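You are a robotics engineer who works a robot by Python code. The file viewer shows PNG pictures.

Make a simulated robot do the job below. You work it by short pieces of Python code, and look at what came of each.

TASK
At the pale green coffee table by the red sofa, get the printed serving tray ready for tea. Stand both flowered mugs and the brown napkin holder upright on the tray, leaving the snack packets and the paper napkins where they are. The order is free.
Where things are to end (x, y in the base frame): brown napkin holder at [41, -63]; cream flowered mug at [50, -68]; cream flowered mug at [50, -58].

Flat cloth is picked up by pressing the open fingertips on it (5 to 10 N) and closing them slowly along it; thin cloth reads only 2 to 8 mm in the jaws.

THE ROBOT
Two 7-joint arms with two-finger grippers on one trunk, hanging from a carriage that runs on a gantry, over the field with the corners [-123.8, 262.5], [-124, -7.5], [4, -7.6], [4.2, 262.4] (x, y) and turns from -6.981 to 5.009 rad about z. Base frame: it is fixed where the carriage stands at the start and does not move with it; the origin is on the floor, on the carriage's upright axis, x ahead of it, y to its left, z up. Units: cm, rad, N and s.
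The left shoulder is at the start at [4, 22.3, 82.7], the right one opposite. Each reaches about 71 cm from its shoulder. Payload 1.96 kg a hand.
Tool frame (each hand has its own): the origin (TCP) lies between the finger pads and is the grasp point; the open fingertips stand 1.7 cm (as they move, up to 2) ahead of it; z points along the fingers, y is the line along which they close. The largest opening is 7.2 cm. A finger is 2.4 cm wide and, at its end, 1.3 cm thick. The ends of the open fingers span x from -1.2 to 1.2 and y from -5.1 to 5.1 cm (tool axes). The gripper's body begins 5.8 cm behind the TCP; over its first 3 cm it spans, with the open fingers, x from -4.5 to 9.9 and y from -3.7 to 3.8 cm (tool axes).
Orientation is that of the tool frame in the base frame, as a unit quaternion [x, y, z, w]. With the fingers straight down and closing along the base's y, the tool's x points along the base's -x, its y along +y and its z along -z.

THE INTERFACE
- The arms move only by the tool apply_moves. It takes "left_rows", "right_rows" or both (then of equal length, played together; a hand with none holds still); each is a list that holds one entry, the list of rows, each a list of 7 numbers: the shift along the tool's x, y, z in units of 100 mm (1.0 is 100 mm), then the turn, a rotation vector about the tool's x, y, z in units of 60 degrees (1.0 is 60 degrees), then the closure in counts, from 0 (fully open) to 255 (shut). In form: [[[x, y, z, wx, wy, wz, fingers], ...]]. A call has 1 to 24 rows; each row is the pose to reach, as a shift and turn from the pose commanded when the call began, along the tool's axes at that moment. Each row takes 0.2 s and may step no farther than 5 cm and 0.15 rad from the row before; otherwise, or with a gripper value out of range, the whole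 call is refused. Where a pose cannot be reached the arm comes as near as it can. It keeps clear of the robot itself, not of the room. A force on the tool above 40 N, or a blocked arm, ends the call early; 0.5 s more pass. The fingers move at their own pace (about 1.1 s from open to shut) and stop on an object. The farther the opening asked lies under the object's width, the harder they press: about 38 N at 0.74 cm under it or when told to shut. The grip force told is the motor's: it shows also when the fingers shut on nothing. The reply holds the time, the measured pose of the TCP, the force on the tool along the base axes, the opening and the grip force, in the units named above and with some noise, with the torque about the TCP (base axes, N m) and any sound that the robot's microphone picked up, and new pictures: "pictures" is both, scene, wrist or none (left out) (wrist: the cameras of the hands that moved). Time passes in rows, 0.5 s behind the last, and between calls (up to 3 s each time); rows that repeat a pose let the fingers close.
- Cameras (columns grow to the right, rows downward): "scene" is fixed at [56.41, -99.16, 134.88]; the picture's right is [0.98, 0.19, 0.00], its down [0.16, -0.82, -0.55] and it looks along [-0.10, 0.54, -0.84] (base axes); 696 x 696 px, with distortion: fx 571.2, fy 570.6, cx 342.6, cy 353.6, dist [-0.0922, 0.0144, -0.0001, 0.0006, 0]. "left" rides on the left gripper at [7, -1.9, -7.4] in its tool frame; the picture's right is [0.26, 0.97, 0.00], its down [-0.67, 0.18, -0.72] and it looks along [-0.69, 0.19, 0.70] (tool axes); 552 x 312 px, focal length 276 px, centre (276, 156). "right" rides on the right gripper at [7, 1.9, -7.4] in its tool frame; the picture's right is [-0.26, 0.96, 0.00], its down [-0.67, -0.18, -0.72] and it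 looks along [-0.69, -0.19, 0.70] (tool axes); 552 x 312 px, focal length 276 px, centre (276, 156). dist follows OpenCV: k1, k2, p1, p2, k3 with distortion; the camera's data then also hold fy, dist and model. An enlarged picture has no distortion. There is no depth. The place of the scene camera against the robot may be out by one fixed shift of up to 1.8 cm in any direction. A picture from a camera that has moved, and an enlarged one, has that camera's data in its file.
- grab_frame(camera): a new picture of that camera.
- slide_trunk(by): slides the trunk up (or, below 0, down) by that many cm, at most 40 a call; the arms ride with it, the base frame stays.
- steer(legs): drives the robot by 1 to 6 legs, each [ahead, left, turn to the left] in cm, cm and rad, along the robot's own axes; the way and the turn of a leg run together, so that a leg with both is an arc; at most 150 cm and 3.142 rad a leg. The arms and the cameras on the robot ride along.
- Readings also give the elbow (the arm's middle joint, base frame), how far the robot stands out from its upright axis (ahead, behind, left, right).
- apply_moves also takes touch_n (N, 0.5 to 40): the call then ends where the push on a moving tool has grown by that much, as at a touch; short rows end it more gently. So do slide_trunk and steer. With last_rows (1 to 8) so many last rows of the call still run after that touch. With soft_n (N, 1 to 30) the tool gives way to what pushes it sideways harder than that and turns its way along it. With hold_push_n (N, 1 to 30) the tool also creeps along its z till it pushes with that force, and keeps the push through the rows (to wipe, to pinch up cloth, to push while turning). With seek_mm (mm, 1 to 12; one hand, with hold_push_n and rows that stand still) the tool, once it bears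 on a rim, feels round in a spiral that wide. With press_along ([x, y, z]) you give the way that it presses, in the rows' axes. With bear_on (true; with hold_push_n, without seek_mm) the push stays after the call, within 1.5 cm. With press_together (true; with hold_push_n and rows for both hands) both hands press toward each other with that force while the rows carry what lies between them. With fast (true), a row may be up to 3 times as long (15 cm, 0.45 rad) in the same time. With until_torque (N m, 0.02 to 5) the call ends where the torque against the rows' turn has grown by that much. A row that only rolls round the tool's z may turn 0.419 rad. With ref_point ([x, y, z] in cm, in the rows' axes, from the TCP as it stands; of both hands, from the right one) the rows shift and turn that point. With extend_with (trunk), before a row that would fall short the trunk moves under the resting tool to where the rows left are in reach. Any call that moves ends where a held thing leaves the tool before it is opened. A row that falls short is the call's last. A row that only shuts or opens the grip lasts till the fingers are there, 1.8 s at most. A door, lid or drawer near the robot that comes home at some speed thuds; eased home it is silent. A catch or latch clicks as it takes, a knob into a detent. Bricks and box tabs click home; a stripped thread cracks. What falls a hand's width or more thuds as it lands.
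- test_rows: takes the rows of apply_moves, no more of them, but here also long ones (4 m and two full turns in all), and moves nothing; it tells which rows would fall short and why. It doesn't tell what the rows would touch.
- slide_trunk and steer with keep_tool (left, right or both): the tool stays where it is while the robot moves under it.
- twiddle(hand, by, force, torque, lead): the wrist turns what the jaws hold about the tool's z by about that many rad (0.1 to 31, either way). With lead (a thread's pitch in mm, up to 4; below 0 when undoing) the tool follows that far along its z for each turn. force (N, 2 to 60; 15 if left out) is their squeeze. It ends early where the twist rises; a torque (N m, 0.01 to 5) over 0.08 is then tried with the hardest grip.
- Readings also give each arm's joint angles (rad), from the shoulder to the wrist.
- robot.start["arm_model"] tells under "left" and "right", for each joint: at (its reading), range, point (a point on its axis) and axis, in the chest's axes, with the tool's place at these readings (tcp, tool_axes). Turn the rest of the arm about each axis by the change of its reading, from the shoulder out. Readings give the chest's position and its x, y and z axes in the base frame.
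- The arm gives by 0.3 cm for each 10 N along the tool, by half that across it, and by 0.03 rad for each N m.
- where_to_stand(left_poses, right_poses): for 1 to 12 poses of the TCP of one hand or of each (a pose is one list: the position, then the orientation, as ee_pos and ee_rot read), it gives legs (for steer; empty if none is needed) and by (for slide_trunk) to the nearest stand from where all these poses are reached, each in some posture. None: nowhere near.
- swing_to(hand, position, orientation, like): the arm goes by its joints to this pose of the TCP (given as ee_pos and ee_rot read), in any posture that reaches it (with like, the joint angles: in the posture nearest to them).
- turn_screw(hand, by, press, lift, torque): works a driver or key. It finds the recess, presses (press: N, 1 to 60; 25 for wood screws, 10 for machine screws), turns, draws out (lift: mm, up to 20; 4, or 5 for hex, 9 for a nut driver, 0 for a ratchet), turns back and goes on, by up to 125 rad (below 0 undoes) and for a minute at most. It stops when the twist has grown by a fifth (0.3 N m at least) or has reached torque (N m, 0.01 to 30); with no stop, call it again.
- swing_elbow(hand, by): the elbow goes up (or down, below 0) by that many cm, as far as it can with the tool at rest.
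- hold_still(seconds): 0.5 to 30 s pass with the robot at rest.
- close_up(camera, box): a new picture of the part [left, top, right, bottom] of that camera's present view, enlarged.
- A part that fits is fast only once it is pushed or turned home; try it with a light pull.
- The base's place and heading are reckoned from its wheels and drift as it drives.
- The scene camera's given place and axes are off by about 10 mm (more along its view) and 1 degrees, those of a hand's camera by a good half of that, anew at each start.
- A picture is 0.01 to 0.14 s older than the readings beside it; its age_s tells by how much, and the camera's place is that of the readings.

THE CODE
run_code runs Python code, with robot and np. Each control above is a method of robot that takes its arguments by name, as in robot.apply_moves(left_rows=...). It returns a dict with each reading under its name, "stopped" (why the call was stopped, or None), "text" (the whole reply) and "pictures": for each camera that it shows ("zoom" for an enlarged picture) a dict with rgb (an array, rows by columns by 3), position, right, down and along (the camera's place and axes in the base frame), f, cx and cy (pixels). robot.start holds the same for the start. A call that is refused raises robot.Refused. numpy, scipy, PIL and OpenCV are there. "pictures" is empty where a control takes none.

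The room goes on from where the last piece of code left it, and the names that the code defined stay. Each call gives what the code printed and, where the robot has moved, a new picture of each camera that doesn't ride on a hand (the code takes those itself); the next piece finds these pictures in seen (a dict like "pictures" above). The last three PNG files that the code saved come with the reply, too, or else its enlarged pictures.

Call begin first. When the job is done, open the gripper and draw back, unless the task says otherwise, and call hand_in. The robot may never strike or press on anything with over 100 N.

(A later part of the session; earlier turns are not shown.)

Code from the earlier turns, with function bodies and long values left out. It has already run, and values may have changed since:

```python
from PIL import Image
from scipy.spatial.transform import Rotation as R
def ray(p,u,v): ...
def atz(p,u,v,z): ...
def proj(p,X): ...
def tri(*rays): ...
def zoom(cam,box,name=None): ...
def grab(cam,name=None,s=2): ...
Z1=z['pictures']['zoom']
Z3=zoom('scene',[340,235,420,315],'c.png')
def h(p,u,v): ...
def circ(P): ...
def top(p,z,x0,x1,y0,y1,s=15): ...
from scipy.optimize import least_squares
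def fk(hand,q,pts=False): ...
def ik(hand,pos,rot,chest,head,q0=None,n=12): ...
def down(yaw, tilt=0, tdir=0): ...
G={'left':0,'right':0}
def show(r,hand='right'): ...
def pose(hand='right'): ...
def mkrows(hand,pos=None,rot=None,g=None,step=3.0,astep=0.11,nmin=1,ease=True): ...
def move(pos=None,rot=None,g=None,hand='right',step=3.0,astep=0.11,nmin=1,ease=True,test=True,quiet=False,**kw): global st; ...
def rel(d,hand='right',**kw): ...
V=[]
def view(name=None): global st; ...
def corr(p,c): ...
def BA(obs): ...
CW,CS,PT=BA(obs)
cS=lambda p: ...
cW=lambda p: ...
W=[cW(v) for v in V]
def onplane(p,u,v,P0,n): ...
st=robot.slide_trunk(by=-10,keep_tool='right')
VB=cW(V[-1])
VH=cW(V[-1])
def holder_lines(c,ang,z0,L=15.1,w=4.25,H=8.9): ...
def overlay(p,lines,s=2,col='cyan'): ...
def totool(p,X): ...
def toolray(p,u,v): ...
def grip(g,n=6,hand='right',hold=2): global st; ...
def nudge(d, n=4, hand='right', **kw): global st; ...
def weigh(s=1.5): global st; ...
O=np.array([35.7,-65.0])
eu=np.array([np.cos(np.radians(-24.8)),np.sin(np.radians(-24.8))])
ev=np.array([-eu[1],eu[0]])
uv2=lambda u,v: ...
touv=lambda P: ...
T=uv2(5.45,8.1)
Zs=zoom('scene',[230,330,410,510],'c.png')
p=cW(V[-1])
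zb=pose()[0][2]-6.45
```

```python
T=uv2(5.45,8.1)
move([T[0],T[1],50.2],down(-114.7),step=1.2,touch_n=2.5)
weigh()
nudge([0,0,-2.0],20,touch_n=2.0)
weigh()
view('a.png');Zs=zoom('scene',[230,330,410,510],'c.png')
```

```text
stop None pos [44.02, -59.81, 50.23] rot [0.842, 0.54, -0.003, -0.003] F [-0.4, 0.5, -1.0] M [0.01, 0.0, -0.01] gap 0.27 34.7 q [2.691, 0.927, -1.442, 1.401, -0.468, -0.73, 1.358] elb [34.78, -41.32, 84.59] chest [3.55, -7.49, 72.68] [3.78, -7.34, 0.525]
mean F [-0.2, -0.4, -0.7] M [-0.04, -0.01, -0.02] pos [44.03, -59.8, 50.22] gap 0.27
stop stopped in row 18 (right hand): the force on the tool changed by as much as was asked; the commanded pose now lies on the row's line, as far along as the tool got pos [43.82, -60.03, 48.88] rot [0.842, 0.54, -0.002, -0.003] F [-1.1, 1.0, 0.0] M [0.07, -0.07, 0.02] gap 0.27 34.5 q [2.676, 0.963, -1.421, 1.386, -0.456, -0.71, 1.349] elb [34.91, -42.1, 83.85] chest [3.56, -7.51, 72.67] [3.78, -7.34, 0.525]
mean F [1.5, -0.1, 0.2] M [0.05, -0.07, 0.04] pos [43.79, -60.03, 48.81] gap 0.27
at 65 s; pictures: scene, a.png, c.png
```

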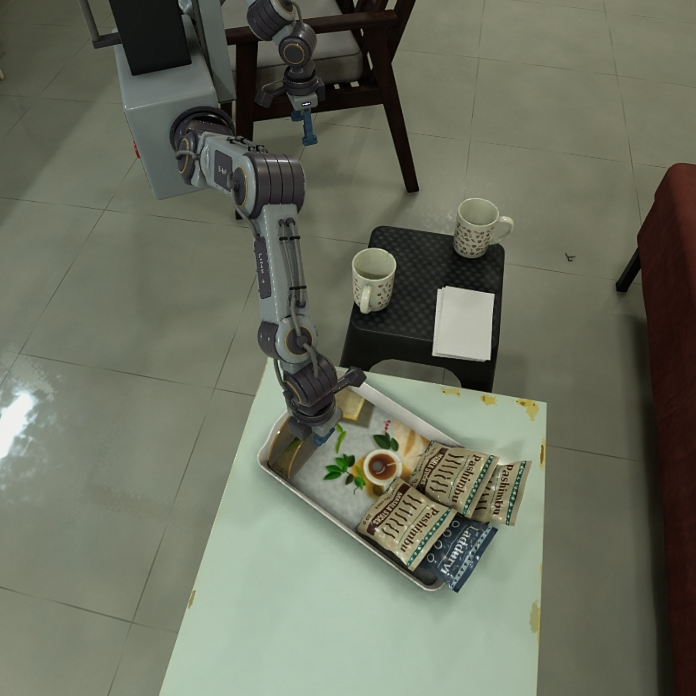

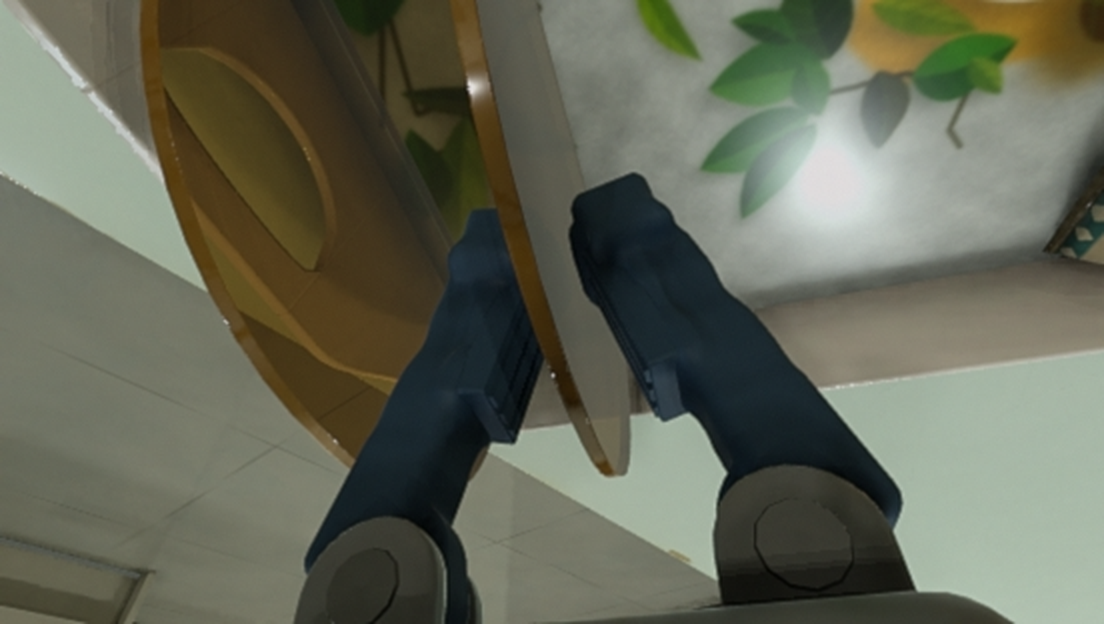

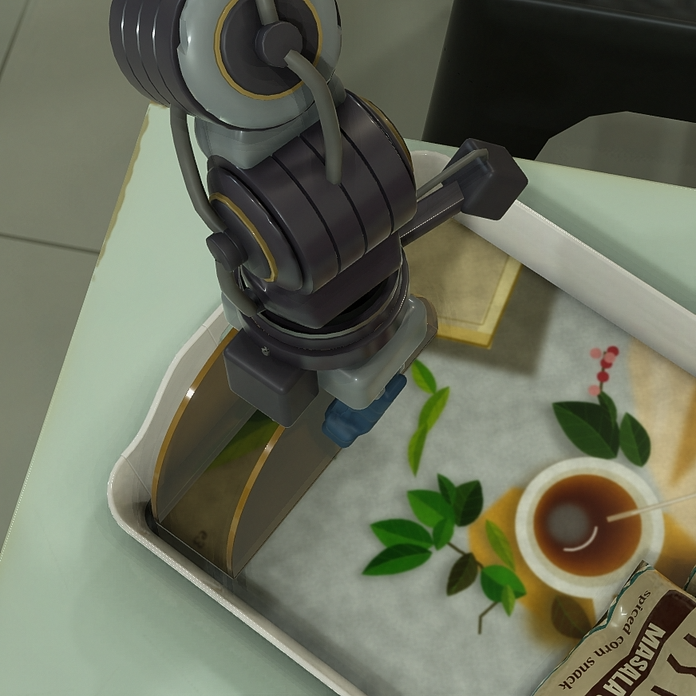

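```python
grip(178,6)
weigh(0.6)
rel([0,0,6],step=1.2,touch_n=3)
rel([0,0,9],step=3)
view('a.png');Zs=zoom('scene',[230,330,410,510],'c.png')
```

```text
stop None pos [43.8, -60.04, 48.81] rot [0.842, 0.54, -0.002, -0.003] F [1.0, -0.4, 0.5] M [-0.01, 0.0, -0.03] gap 2.11 0.0 q [2.676, 0.963, -1.422, 1.389, -0.456, -0.707, 1.349] elb [34.91, -42.1, 83.85] chest [3.56, -7.5, 72.68] [3.78, -7.34, 0.525]
mean F [0.8, -0.1, 1.0] M [0.0, 0.0, 0.04] pos [43.8, -60.04, 48.81] gap 2.11
stop None pos [43.87, -59.82, 54.82] rot [0.842, 0.54, -0.002, -0.003] F [0.0, 0.0, 0.4] M [0.0, -0.02, -0.03] gap 2.11 0.1 q [2.773, 0.826, -1.52, 1.422, -0.496, -0.824, 1.365] elb [33.58, -40.45, 87.0] chest [3.56, -7.5, 72.68] [3.78, -7.34, 0.525]
stop None pos [43.82, -59.87, 64.0] rot [0.842, 0.54, -0.002, -0.002] F [0.4, -0.4, 1.1] M [0.01, 0.01, 0.03] gap 2.11 0.1 q [2.913, 0.668, -1.593, 1.358, -0.515, -1.068, 1.393] elb [30.63, -38.62, 90.84] chest [3.56, -7.5, 72.68] [3.78, -7.34, 0.525]
at 72 s; pictures: scene, a.png, c.png
```

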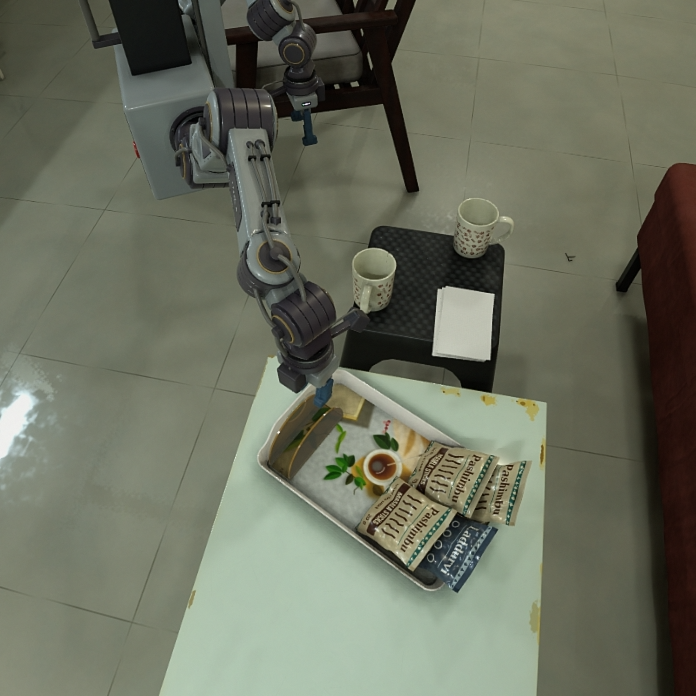

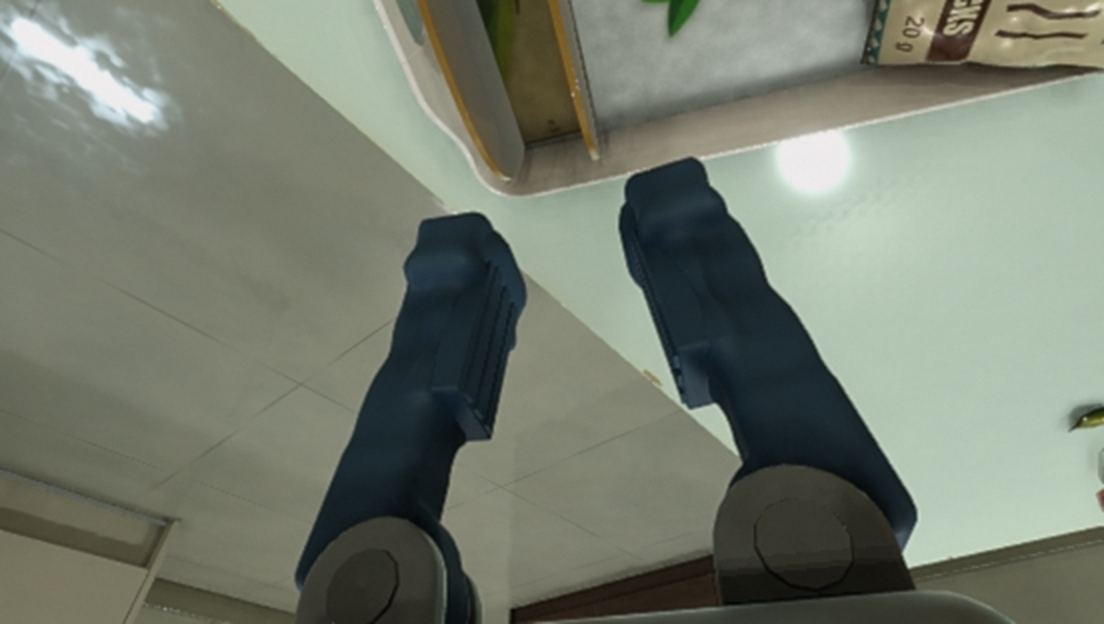

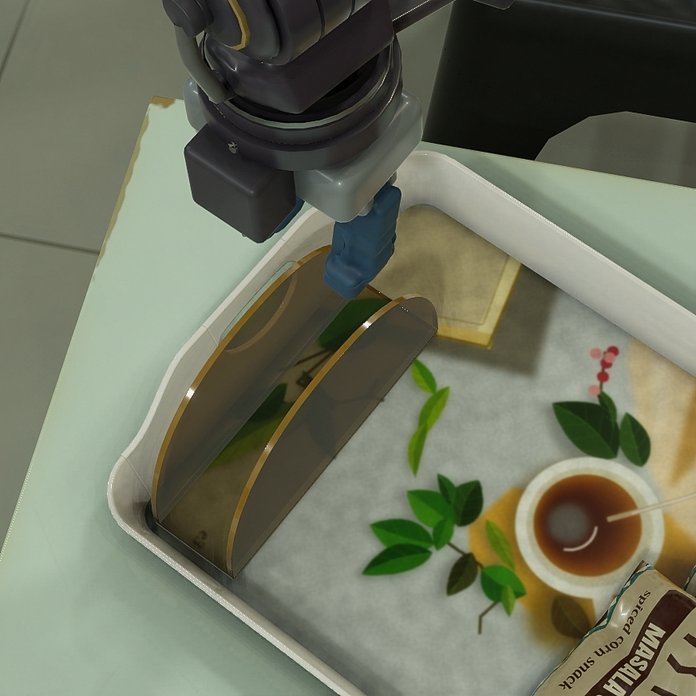

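```python
print('holder base edge',[touv(atz(cS(Zs),u,v,42.4)) for u,v in [(235,579),(437,335),(158,527)]])
move([50.5,-21,66],down(-92),step=3.5);view('a.png');VA=cW(V[-1])
Zs=zoom('scene',[230,330,410,510],'c.png')
```

```text
holder base edge [array([5.28, 0.25]), array([ 5.32, 15.19]), array([0.96, 0.06])]
stop None pos [50.75, -21.29, 65.84] rot [0.719, 0.695, -0.003, 0.001] F [-0.4, -0.7, 0.2] M [0.0, -0.03, -0.01] gap 2.11 0.2 q [2.721, -0.159, -0.757, 1.927, -0.653, -0.895, 1.981] elb [27.94, -16.57, 95.36] chest [3.6, -7.55, 72.53] [3.78, -7.34, 0.525]
at 77 s; pictures: scene, a.png, c.png
```

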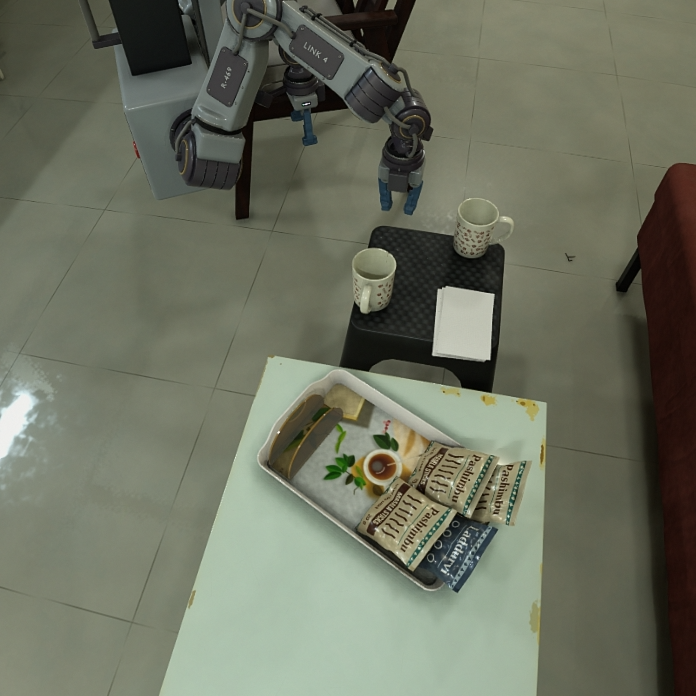

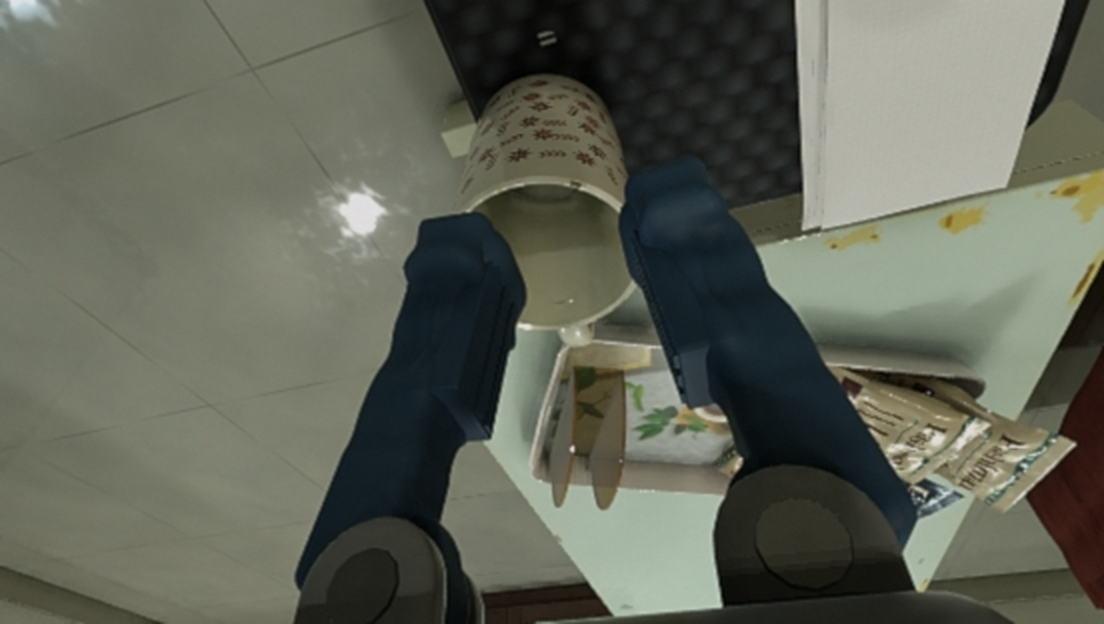

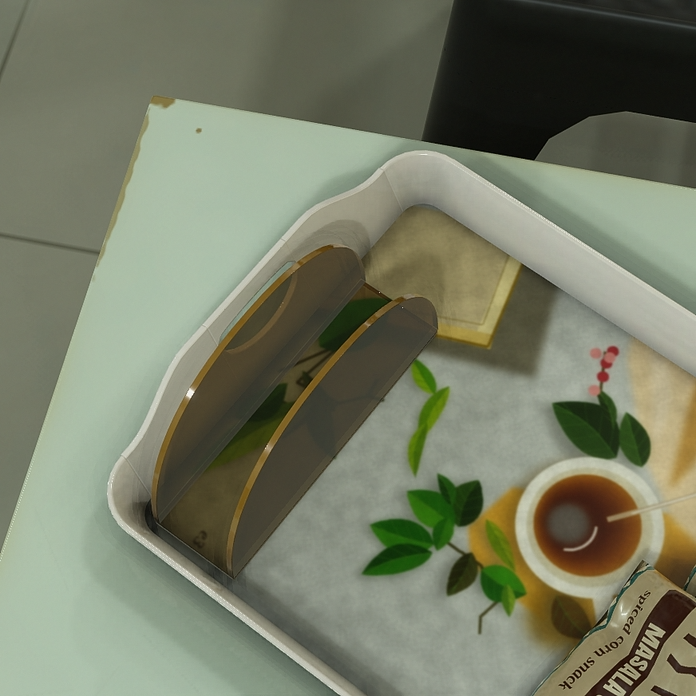

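```python
def fitrim(data,x0):
    def f(x):
        r=[]
        for p,s,pts in data:
            for u,v in pts: r.append(np.linalg.norm(atz(p,u/s,v/s,x[2])[:2]-x[:2])-x[3])
        return r
    o=least_squares(f,x0);print(o.x.round(2),np.round(o.fun,2));return o.x
dA=[(W[4],2,[(655,115),(740,210),(885,75),(690,193),(866,135),(690,42),(760,3)]),
(VH,2,[(104,290),(180,254),(303,340),(240,375),(140,345),(260,284)]),
(VA,2,[(545,177),(475,198),(610,197),(545,330),(600,318),(632,290)]),
(cS(Z3),1,[(105,250),(290,114),(487,258),(300,402),(160,152),(440,172),(160,358),(440,357)])]
A=fitrim(dA,[47.5,-28,56,4.1]);fitrim(dA[:3],[47.5,-28,56,4.1])
c=atz(VA,577/2,184/2,A[2]);print('chip az',np.degrees(np.arctan2(*(c-A[:3])[1::-1])))
hp=tri(h(VA,577,340),h(W[4],585,80),h(VH,290,383),ray(cS(Z3),222,530));print(hp,np.degrees(np.arctan2(*(hp[0]-A[:3])[1::-1])))
dB=[(VB,2,[(515,210),(610,130),(706,203),(610,287),(545,152),(680,150),(545,266),(680,258)]),
(cS(Z1),1,[(441,110),(510,66),(585,118),(515,164)]),(W[4],2,[(1014,392),(970,371),(950,440)]),(W[0],2,[(1066,320),(945,360),(1030,303),(1000,371)])]
B=fitrim(dB,[65.7,-10,56,4.1])
hp=tri(h(VB,528,288),ray(cS(Z1),620,148));print(hp,np.degrees(np.arctan2(*(hp[0]-B[:3])[1::-1])))
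```

```text
[ 47.58 -28.13  55.92   4.1 ] [ 0.08  0.26 -0.02  0.05  0.09  0.1  -0.14 -0.03  0.    0.07 -0.18  0.11
 -0.02  0.02 -0.05  0.04 -0.09  0.01  0.01  0.07 -0.03 -0.13 -0.05  0.08
 -0.21  0.06 -0.09]
[ 47.65 -28.11  55.95   4.11] [ 0.1   0.17 -0.02 -0.01  0.03  0.16 -0.06 -0.02 -0.03  0.02 -0.18  0.14
 -0.07 -0.01 -0.04 -0.02 -0.09 -0.02 -0.05]
chip az 54.21914027056173
(array([ 47.23, -34.72,  54.62]), [0.16, 0.32, 0.33, 0.08]) -93.08515853027838
[ 65.59 -10.26  56.1    4.09] [ 0.04 -0.15 -0.04  0.17  0.03 -0.13 -0.03  0.1   0.21 -0.08 -0.16 -0.07
 -0.12 -0.04  0.07 -0.06  0.06  0.22 -0.01]
(array([ 71.87, -10.49,  55.09]), [0.15, 0.15]) -2.133967817775084
at 77 s; pictures: none, as the robot has not moved
```

```python
az=np.radians(-3);TA=np.array([47.62+3.84*np.cos(az),-28.12+3.84*np.sin(az)])
move([TA[0],TA[1],59.5],down(-93),g=170)
move([TA[0],TA[1],53.8],down(-93),touch_n=3,step=1.3)
view('a.png');Zs=zoom('scene',[310,190,450,330],'c.png')
print(TA)
```

```text
stop None pos [51.44, -28.07, 59.52] rot [0.726, 0.687, 0.0, -0.001] F [0.2, 0.2, 0.3] M [0.0, 0.05, -0.04] gap 2.44 0.1 q [2.562, 0.003, -0.894, 1.969, -0.588, -0.691, 1.742] elb [32.84, -18.91, 93.49] chest [3.59, -7.55, 72.53] [3.78, -7.34, 0.525]
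stop stopped in row 4 (right hand): the force on the tool changed by as much as was asked; the commanded pose now lies on the row's line, as far along as the tool got pos [51.39, -28.05, 57.98] rot [0.727, 0.687, 0.001, -0.001] F [-0.7, -0.4, -0.3] M [0.03, -0.01, 0.02] gap 2.44 0.1 q [2.515, 0.007, -0.899, 1.977, -0.607, -0.639, 1.744] elb [33.93, -18.63, 92.9] chest [3.6, -7.55, 72.54] [3.78, -7.34, 0.525]
[ 51.45473741 -28.32097007]
at 80 s; pictures: scene, a.png, c.png
```

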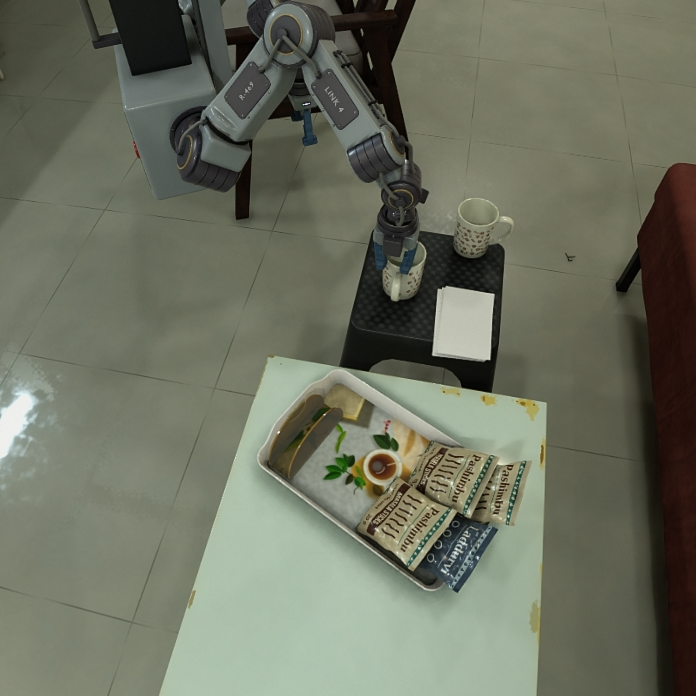

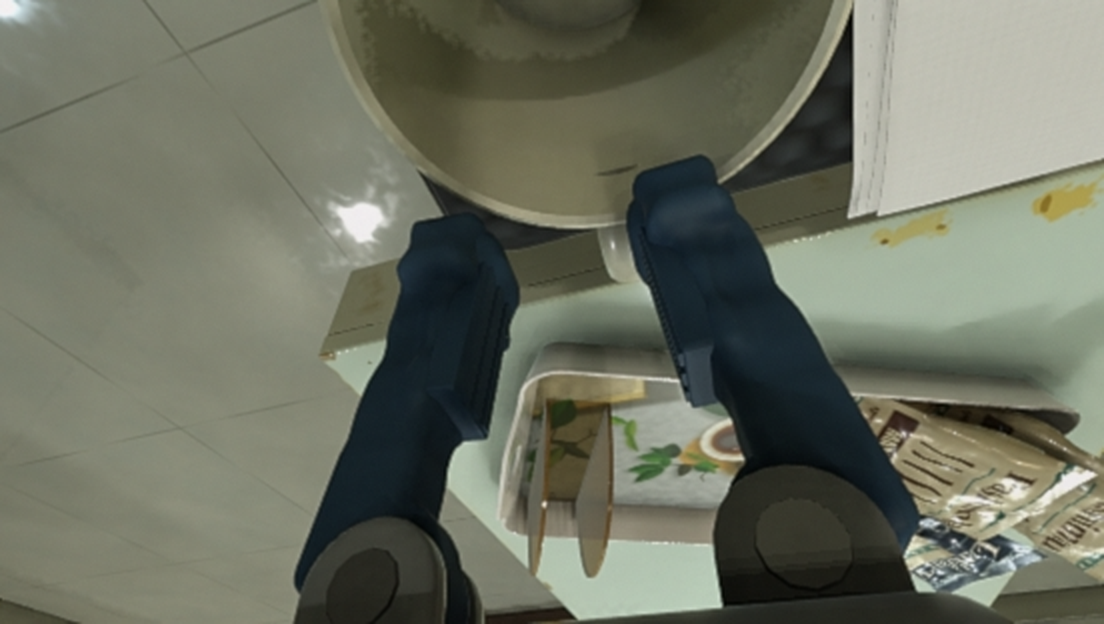

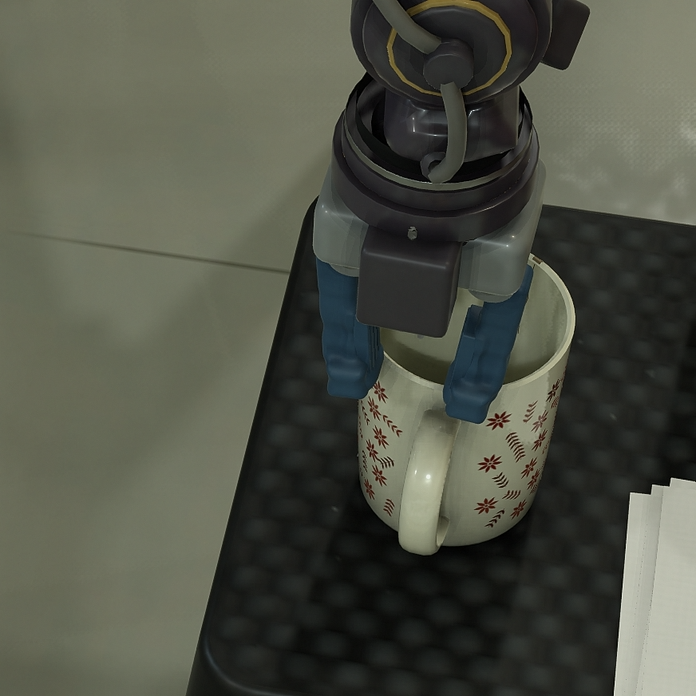

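```python
print(st['text'])
rel([0,0,4],step=1.5)
move([55,-17,66],down(-93));view('a.png');VA2=cW(V[-1])
Za=zoom('scene',[350,210,460,320],'c.png')
```

```text
clock: 80.4
left_ee_pos: [27.52, 1.01, 63.11]
left_ee_rot: [-0.259, 0.966, 0.0, 0.001]
left_force: [0.6, 0.0, 0.4]
left_mean force: [-0.24, 0.24, 0.14]
left_moment: [-0.02, 0.03, 0.0]
left_finger_gap: 7.2
left_grasp_force: 0.0
left_joint angles: [2.416, -0.082, 1.393, 1.857, 1.035, -0.728, 0.496]
left_elbow: [13.32, 18.21, 91.46]
right_ee_pos: [51.4, -28.06, 57.98]
right_ee_rot: [0.727, 0.687, 0.001, -0.001]
right_force: [-0.4, -0.1, -0.3]
right_mean force: [-0.04, -0.38, 0.99]
right_moment: [0.0, -0.01, 0.0]
right_finger_gap: 2.44
right_grasp_force: 0.2
right_joint angles: [2.513, 0.009, -0.897, 1.976, -0.606, -0.641, 1.745]
right_elbow: [34.01, -18.64, 92.9]
trunk travel left (down, up): [-4.9, 79.1]
robot x, y, heading: [3.78, -7.34, 0.525]
stands out: [39.5, 9.4, 27.8, 46.4]
chest position: [3.6, -7.56, 72.55]
chest axes: [[0.867, 0.4983, 0.0], [-0.4983, 0.867, -0.0001], [0.0, 0.0, 1.0]]
stop None pos [51.4, -28.17, 61.96] rot [0.727, 0.687, 0.001, -0.001] F [-0.1, -0.3, 0.8] M [-0.01, 0.02, -0.02] gap 2.44 0.1 q [2.613, -0.026, -0.927, 1.953, -0.623, -0.768, 1.761] elb [31.42, -18.96, 94.25] chest [3.59, -7.55, 72.55] [3.78, -7.34, 0.525]
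stop None pos [54.95, -17.11, 65.81] rot [0.723, 0.69, 0.003, 0.001] F [-0.2, -0.2, -0.6] M [0.01, -0.01, 0.07] gap 2.44 0.0 q [2.634, -0.07, -0.609, 1.689, -0.611, -0.96, 2.14] elb [30.61, -17.45, 94.06] chest [3.59, -7.55, 72.55] [3.78, -7.34, 0.525]
at 84 s; pictures: scene, a.png, c.png
```

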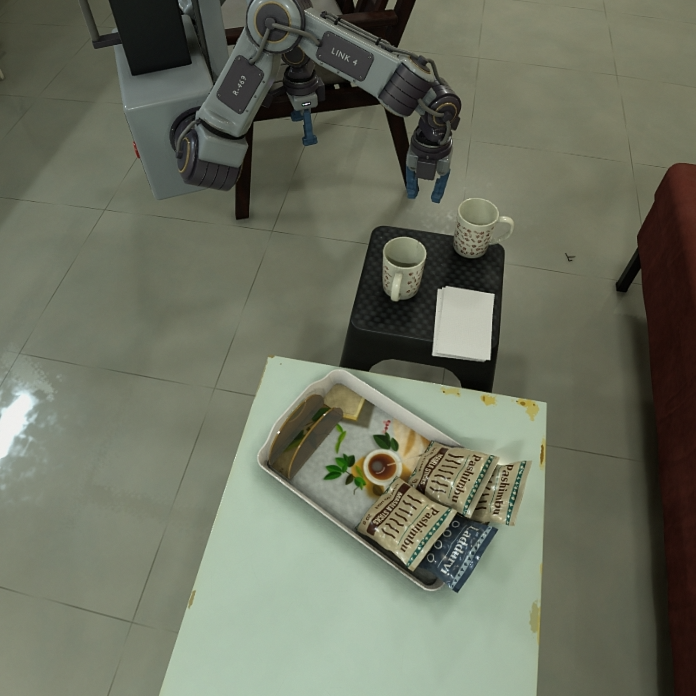

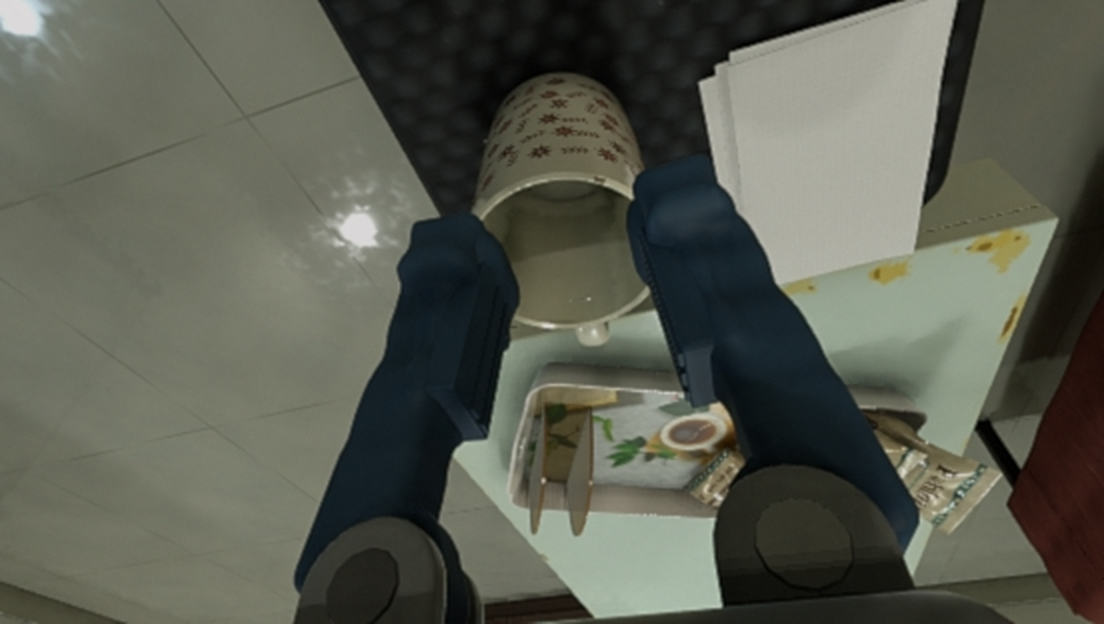

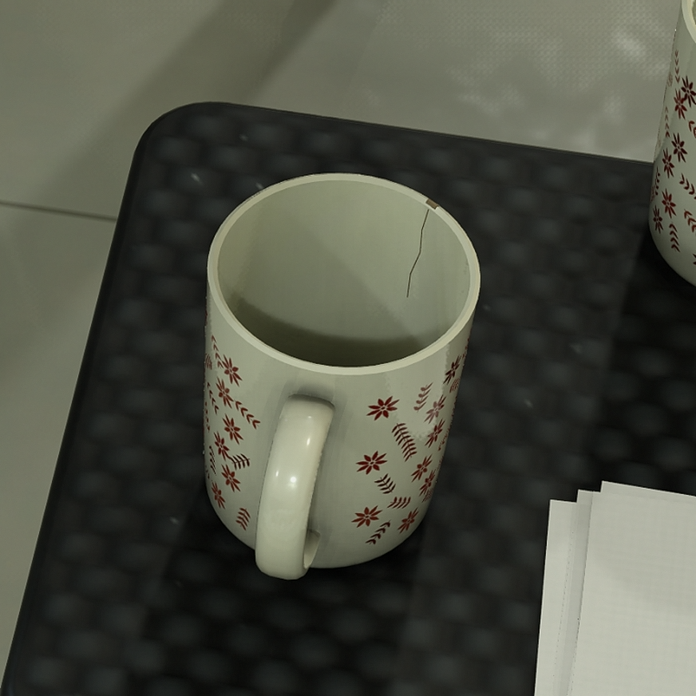

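```python
dA=[(VA2,2,[(560,172),(490,202),(620,183),(560,328),(610,320),(645,297),(520,320)]),
(cW(V[-2]),2,[(333,40),(415,170),(560,229),(770,150),(850,15)]),
(cS(Za),1,[(207,268),(335,173),(481,275),(350,375),(250,196),(440,202),(250,343),(440,346)])]
A=fitrim(dA,[52.5,-24,56,4.1])
az=np.radians(-3);TA=np.array([A[0]+3.84*np.cos(az),A[1]+3.84*np.sin(az)]);print(TA)
def ring(c,r,z): t=np.linspace(0,2*np.pi,60);return np.c_[c[0]+r*np.cos(t),c[1]+r*np.sin(t),np.full(60,z)]
move([TA[0],TA[1],60],down(-93))
view();overlay(cW(V[-1]),[ring(A,4.1,A[2])]).save('a.png');Zs=zoom('scene',[350,190,490,330],'c.png')
```

```text
[ 52.7  -24.1   55.96   4.1 ] [ 0.06 -0.04  0.06 -0.12 -0.04 -0.03 -0.14 -0.09  0.07  0.12  0.24  0.12
  0.1  -0.06 -0.12 -0.03  0.05  0.    0.05 -0.2 ]
[ 56.53438459 -24.30453821]
stop None pos [56.31, -24.21, 60.24] rot [0.725, 0.688, -0.002, -0.001] F [0.3, 0.0, 0.2] M [-0.01, 0.0, 0.02] gap 2.44 0.0 q [2.496, 0.058, -0.75, 1.712, -0.578, -0.813, 1.923] elb [34.59, -19.02, 92.24] chest [3.6, -7.55, 72.55] [3.78, -7.34, 0.525]
at 86 s; pictures: scene, a.png, c.png
```

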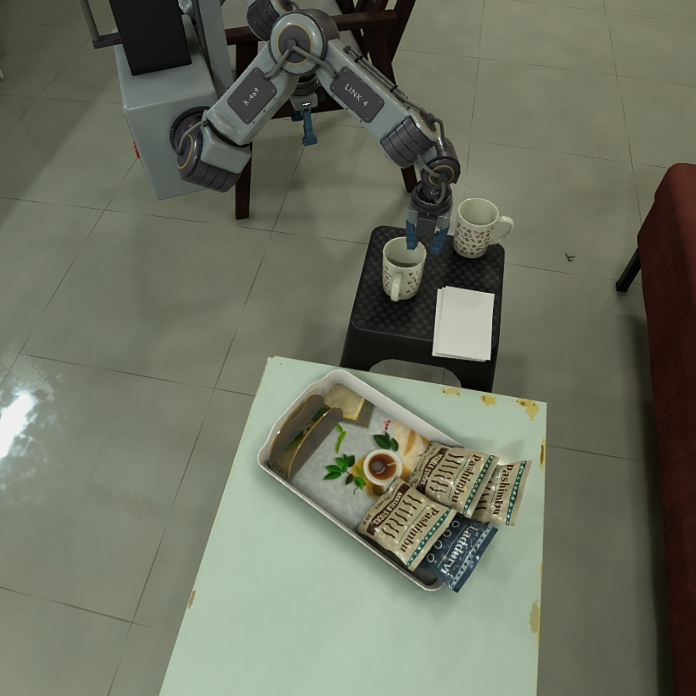

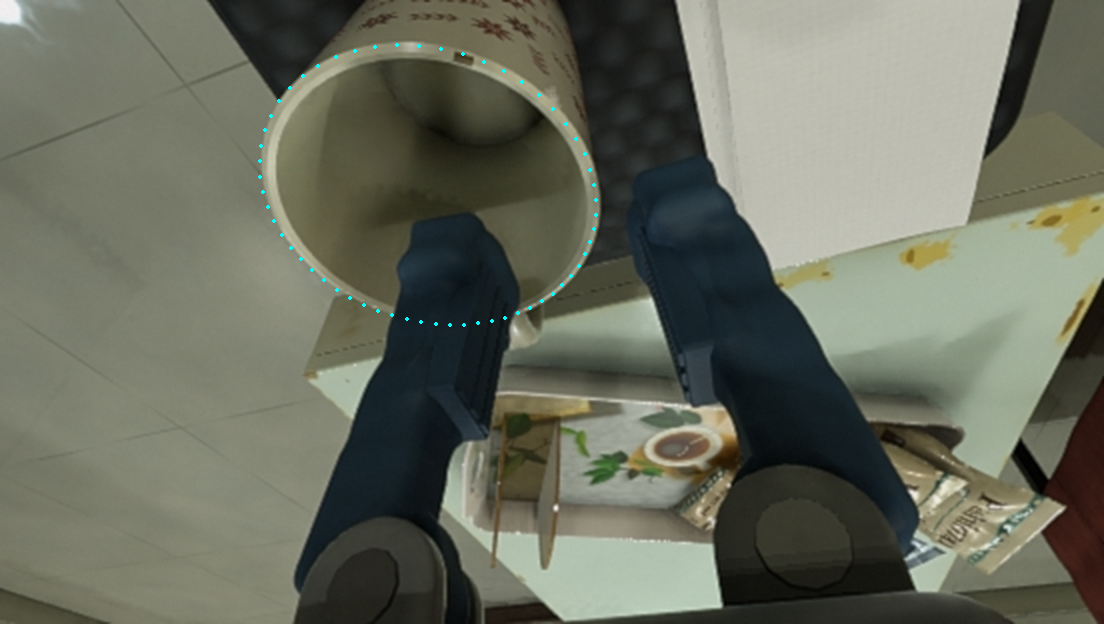

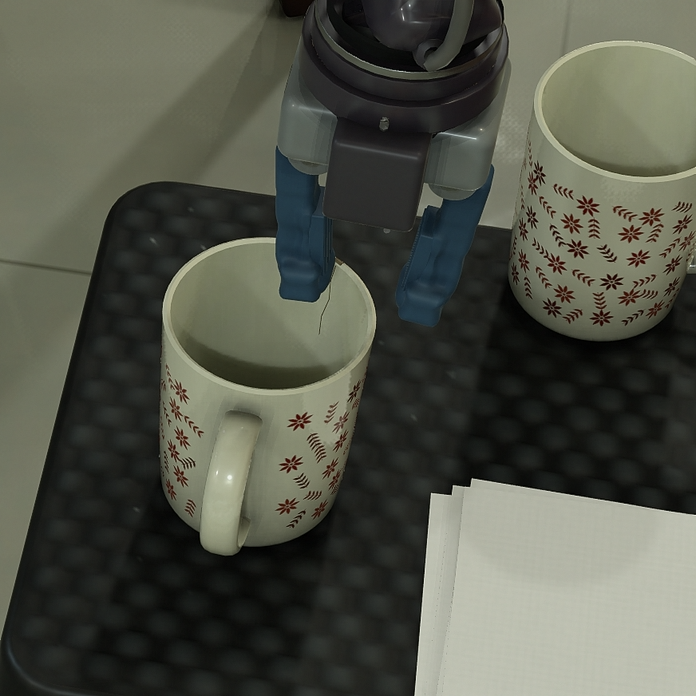

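```python
move([TA[0],TA[1],53.8],down(-93),touch_n=3,step=1.3)
view();overlay(cW(V[-1]),[ring(A,4.1,A[2])]).save('a.png');Zs=zoom('scene',[350,190,490,330],'c.png')
```

```text
stop None pos [56.65, -24.24, 53.7] rot [0.725, 0.688, -0.001, 0.001] F [-0.3, 0.1, -0.5] M [0.0, -0.01, 0.0] gap 2.44 0.1 q [2.335, 0.089, -0.721, 1.719, -0.562, -0.637, 1.909] elb [37.38, -18.78, 88.76] chest [3.54, -7.7, 72.52] [3.78, -7.34, 0.525]
at 90 s; pictures: scene, a.png, c.png
```

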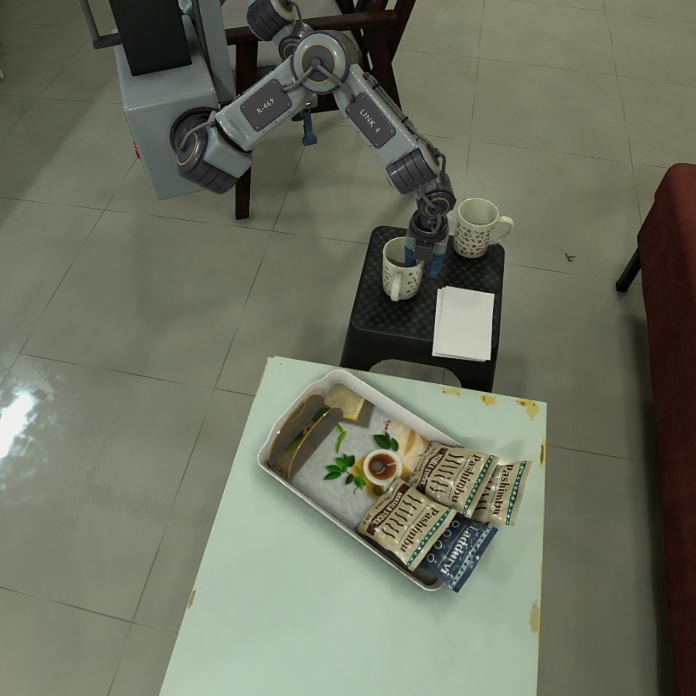

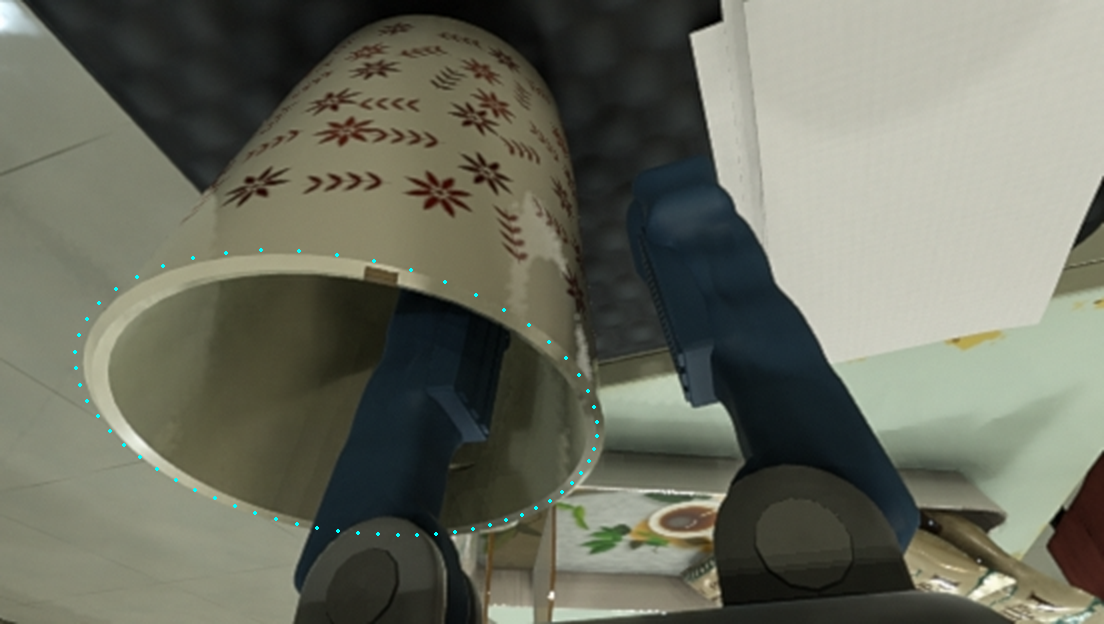

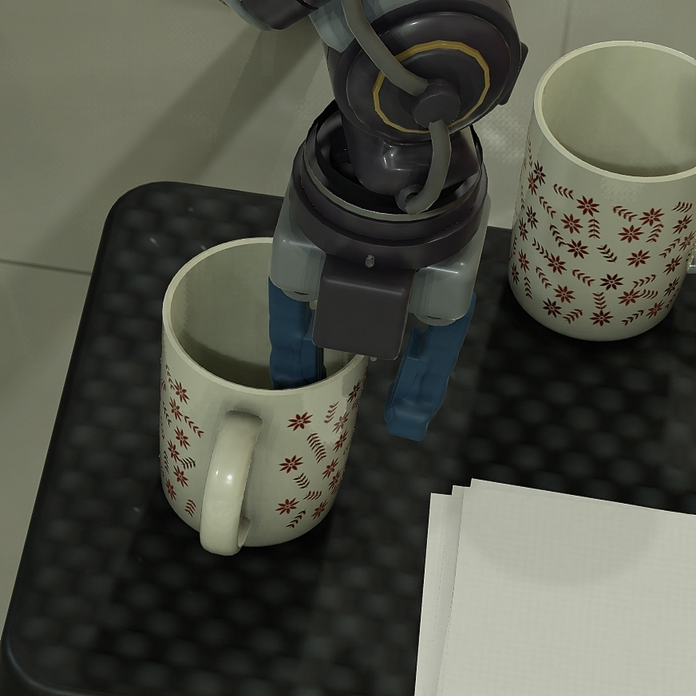

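```python
weigh(1)
grip(255,8)
weigh(1);Apick=pose();view();VAg=cW(V[-1])
nudge([0,0,2.5],7)
weigh()
view()
p=cW(V[-1]);Arel=Apick[1].inv().apply(np.r_[A[:3]]-Apick[0]);print(Arel)
c=p['tcp'][0]+p['tcp'][1].apply(Arel)
overlay(p,[ring(c,4.1,c[2])]).save('a.png');Zs=zoom('scene',[350,190,490,330],'c.png')
```

```text
mean F [0.0, 0.9, -1.0] M [0.0, 0.02, 0.0] pos [56.65, -24.24, 53.69] gap 2.44
stop None pos [56.65, -24.22, 53.68] rot [0.726, 0.688, -0.001, 0.001] F [-0.3, 0.1, 0.3] M [0.01, -0.04, -0.03] gap 0.29 35.1 q [2.335, 0.089, -0.719, 1.719, -0.56, -0.635, 1.911] elb [37.61, -18.38, 88.83] chest [3.55, -7.7, 72.52] [3.78, -7.34, 0.525]
mean F [-0.1, -0.4, -0.1] M [0.0, -0.02, -0.03] pos [56.65, -24.22, 53.68] gap 0.29
stop None pos [56.62, -24.2, 56.07] rot [0.725, 0.688, 0.0, 0.002] F [0.6, 0.0, -2.1] M [0.01, -0.07, -0.01] gap 0.29 34.5 q [2.398, 0.075, -0.737, 1.723, -0.569, -0.696, 1.913] elb [36.53, -18.55, 90.11] chest [3.52, -7.69, 72.52] [3.78, -7.34, 0.525]
mean F [-0.7, 0.6, -3.1] M [0.04, -0.1, 0.02] pos [56.63, -24.19, 56.07] gap 0.29
[-0.1023623  -3.95073094 -2.28345344]
at 99 s; pictures: scene, a.png, c.png
```

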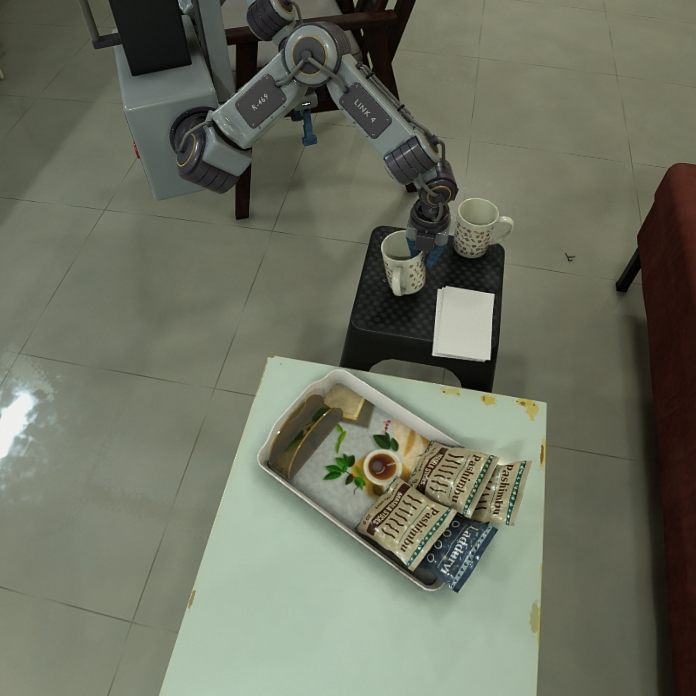

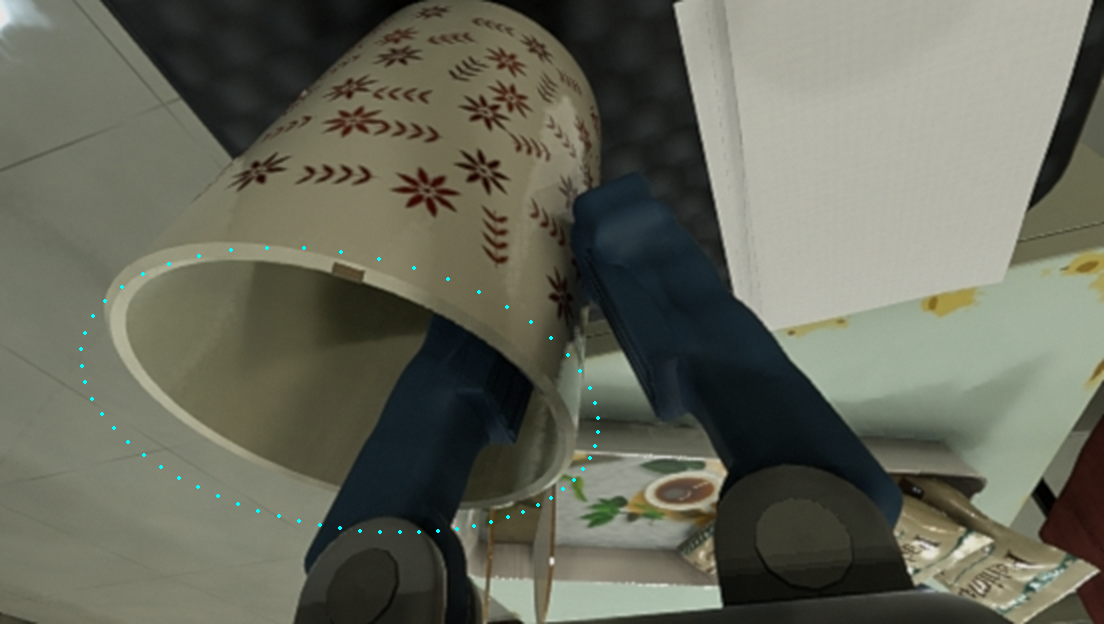

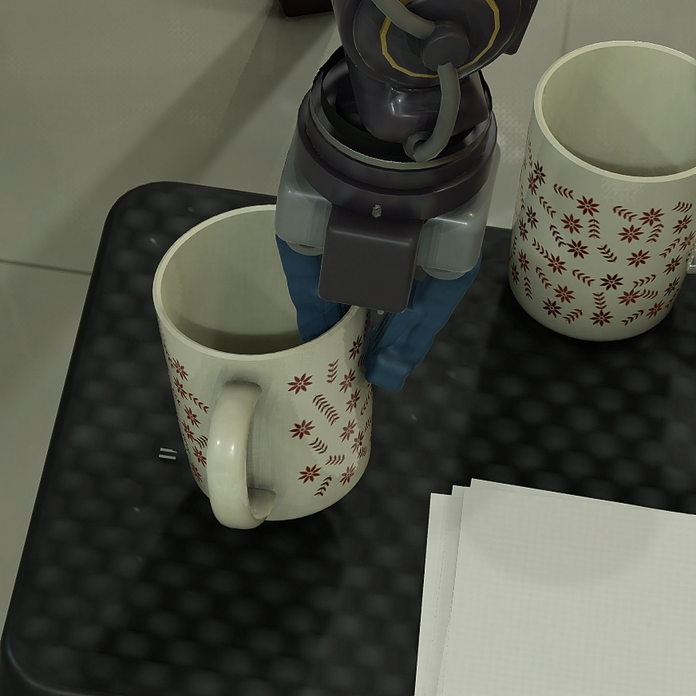

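```python
def fitpose(data,c0,n0=(0,0)):
    def un(x): 
        n=np.array([x[3],x[4],1.]);return n/np.linalg.norm(n)
    def f(x):
        n=un(x);r=[]
        for p,s,pts in data:
            for u,v in pts: r.append(np.linalg.norm(onplane(p,u/s,v/s,x[:3],n)-x[:3])-4.1)
        return r
    o=least_squares(f,np.r_[c0,n0]);n=un(o.x);print('rim',o.x[:3].round(2),'axis',n.round(3),'tilt',np.degrees(np.arccos(n[2])).round(1),'rms',np.sqrt(np.mean(o.fun**2)).round(3));return o.x[:3],n
p1=cW(V[-1])
cA,nA=fitpose([(p1,2,[(103,308),(135,260),(210,241),(350,259),(470,313),(550,378),(578,440),(550,490),(495,508),(320,493),(210,446),(130,372)]),
(cS(Zs),1,[(152,295),(185,232),(262,205),(170,333),(255,362),(320,346),(358,313)])],c)
weigh(4);view();VAg2=cW(V[-1])
Image.fromarray(np.vstack([VAg['rgb'],p1['rgb'],VAg2['rgb']])).save('a.png')
print(np.abs(p1['rgb'][100:270,40:300].astype(int)-VAg2['rgb'][100:270,40:300]).mean())
```

```text
rim [ 52.19 -24.24  57.78] axis [-0.142  0.019  0.99 ] tilt 8.2 rms 0.066
mean F [-0.7, -0.7, -2.6] M [0.02, -0.09, -0.02] pos [56.63, -24.19, 56.07] gap 0.29
11.721349924585219
at 104 s; pictures: scene, a.png
```

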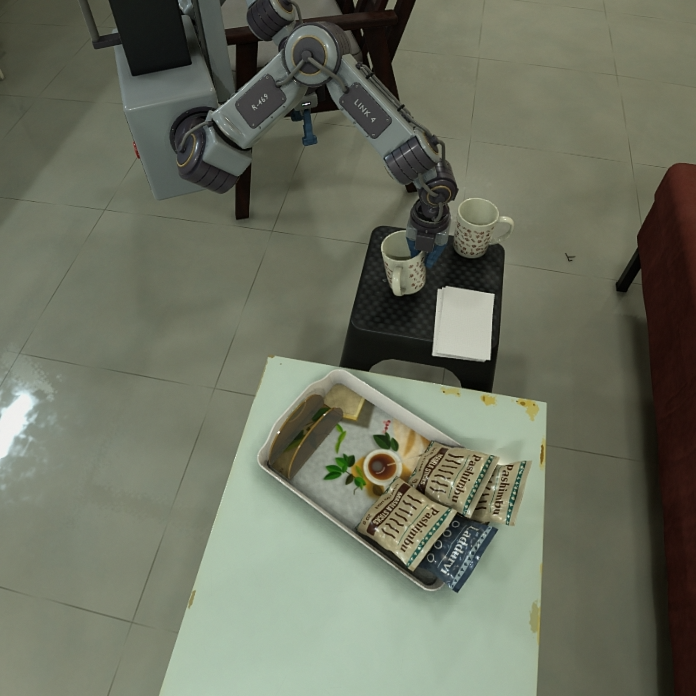

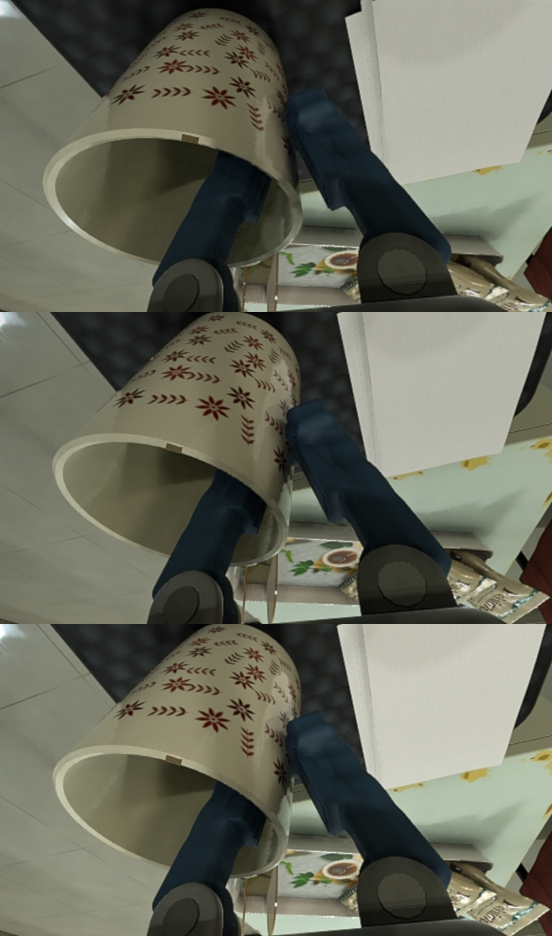

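```python
def setheld(c,n,haz):
    global HELD
    p0,r0=pose();e=np.array([np.cos(np.radians(haz)),np.sin(np.radians(haz)),0]);e-=n*(e@n);e/=np.linalg.norm(e)
    Rm=R.from_matrix(np.c_[e,np.cross(n,e),n]);HELD=(r0.inv().apply(c-p0),r0.inv()*Rm)
def mugpose():
    p0,r0=pose();return p0+r0.apply(HELD[0]),r0*HELD[1]
def tcpfor(rim,haz):
    r=R.from_euler('z',haz,degrees=True)*HELD[1].inv();return np.array(rim,float)-r.apply(HELD[0]),r
setheld(cA,nA,-93)
MH=10.45
move(*tcpfor([52.4,-24.5,65.5],-93),step=2)
move(*tcpfor([52,-45,65.5],-25),step=2,astep=0.08)
print(mugpose()[0]);view('a.png')
M1=uv2(14.15,4.65);print(M1)
P,r=tcpfor([M1[0],M1[1],63.5],40);print(P)
print(robot.test_rows(right_rows=[mkrows('right',P,r,step=2,astep=0.08)])['text'])
```

```text
stop None pos [56.48, -24.59, 63.37] rot [0.724, 0.686, -0.044, -0.055] F [-0.8, 0.5, -2.3] M [0.02, -0.14, 0.03] gap 0.31 34.9 q [2.532, 0.171, -0.703, 1.532, -0.613, -1.103, 1.99] elb [35.48, -22.12, 92.04] chest [3.52, -7.7, 72.52] [3.78, -7.34, 0.525]
stop None pos [53.52, -40.93, 63.16] rot [0.216, 0.974, -0.067, -0.023] F [-1.2, -0.2, -2.8] M [0.11, -0.06, -0.03] gap 0.31 35.0 q [2.337, 0.215, -1.351, 1.555, -1.014, -0.845, 0.576] elb [37.94, -22.79, 89.56] chest [3.51, -7.58, 72.58] [3.78, -7.34, 0.525]
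[ 52.05597693 -44.81979781  65.48045829]
[ 50.4955035  -66.71408169]
[ 47.59151635 -63.73986822  61.18066172]
every row is in reach
at 111 s; pictures: scene, a.png
```

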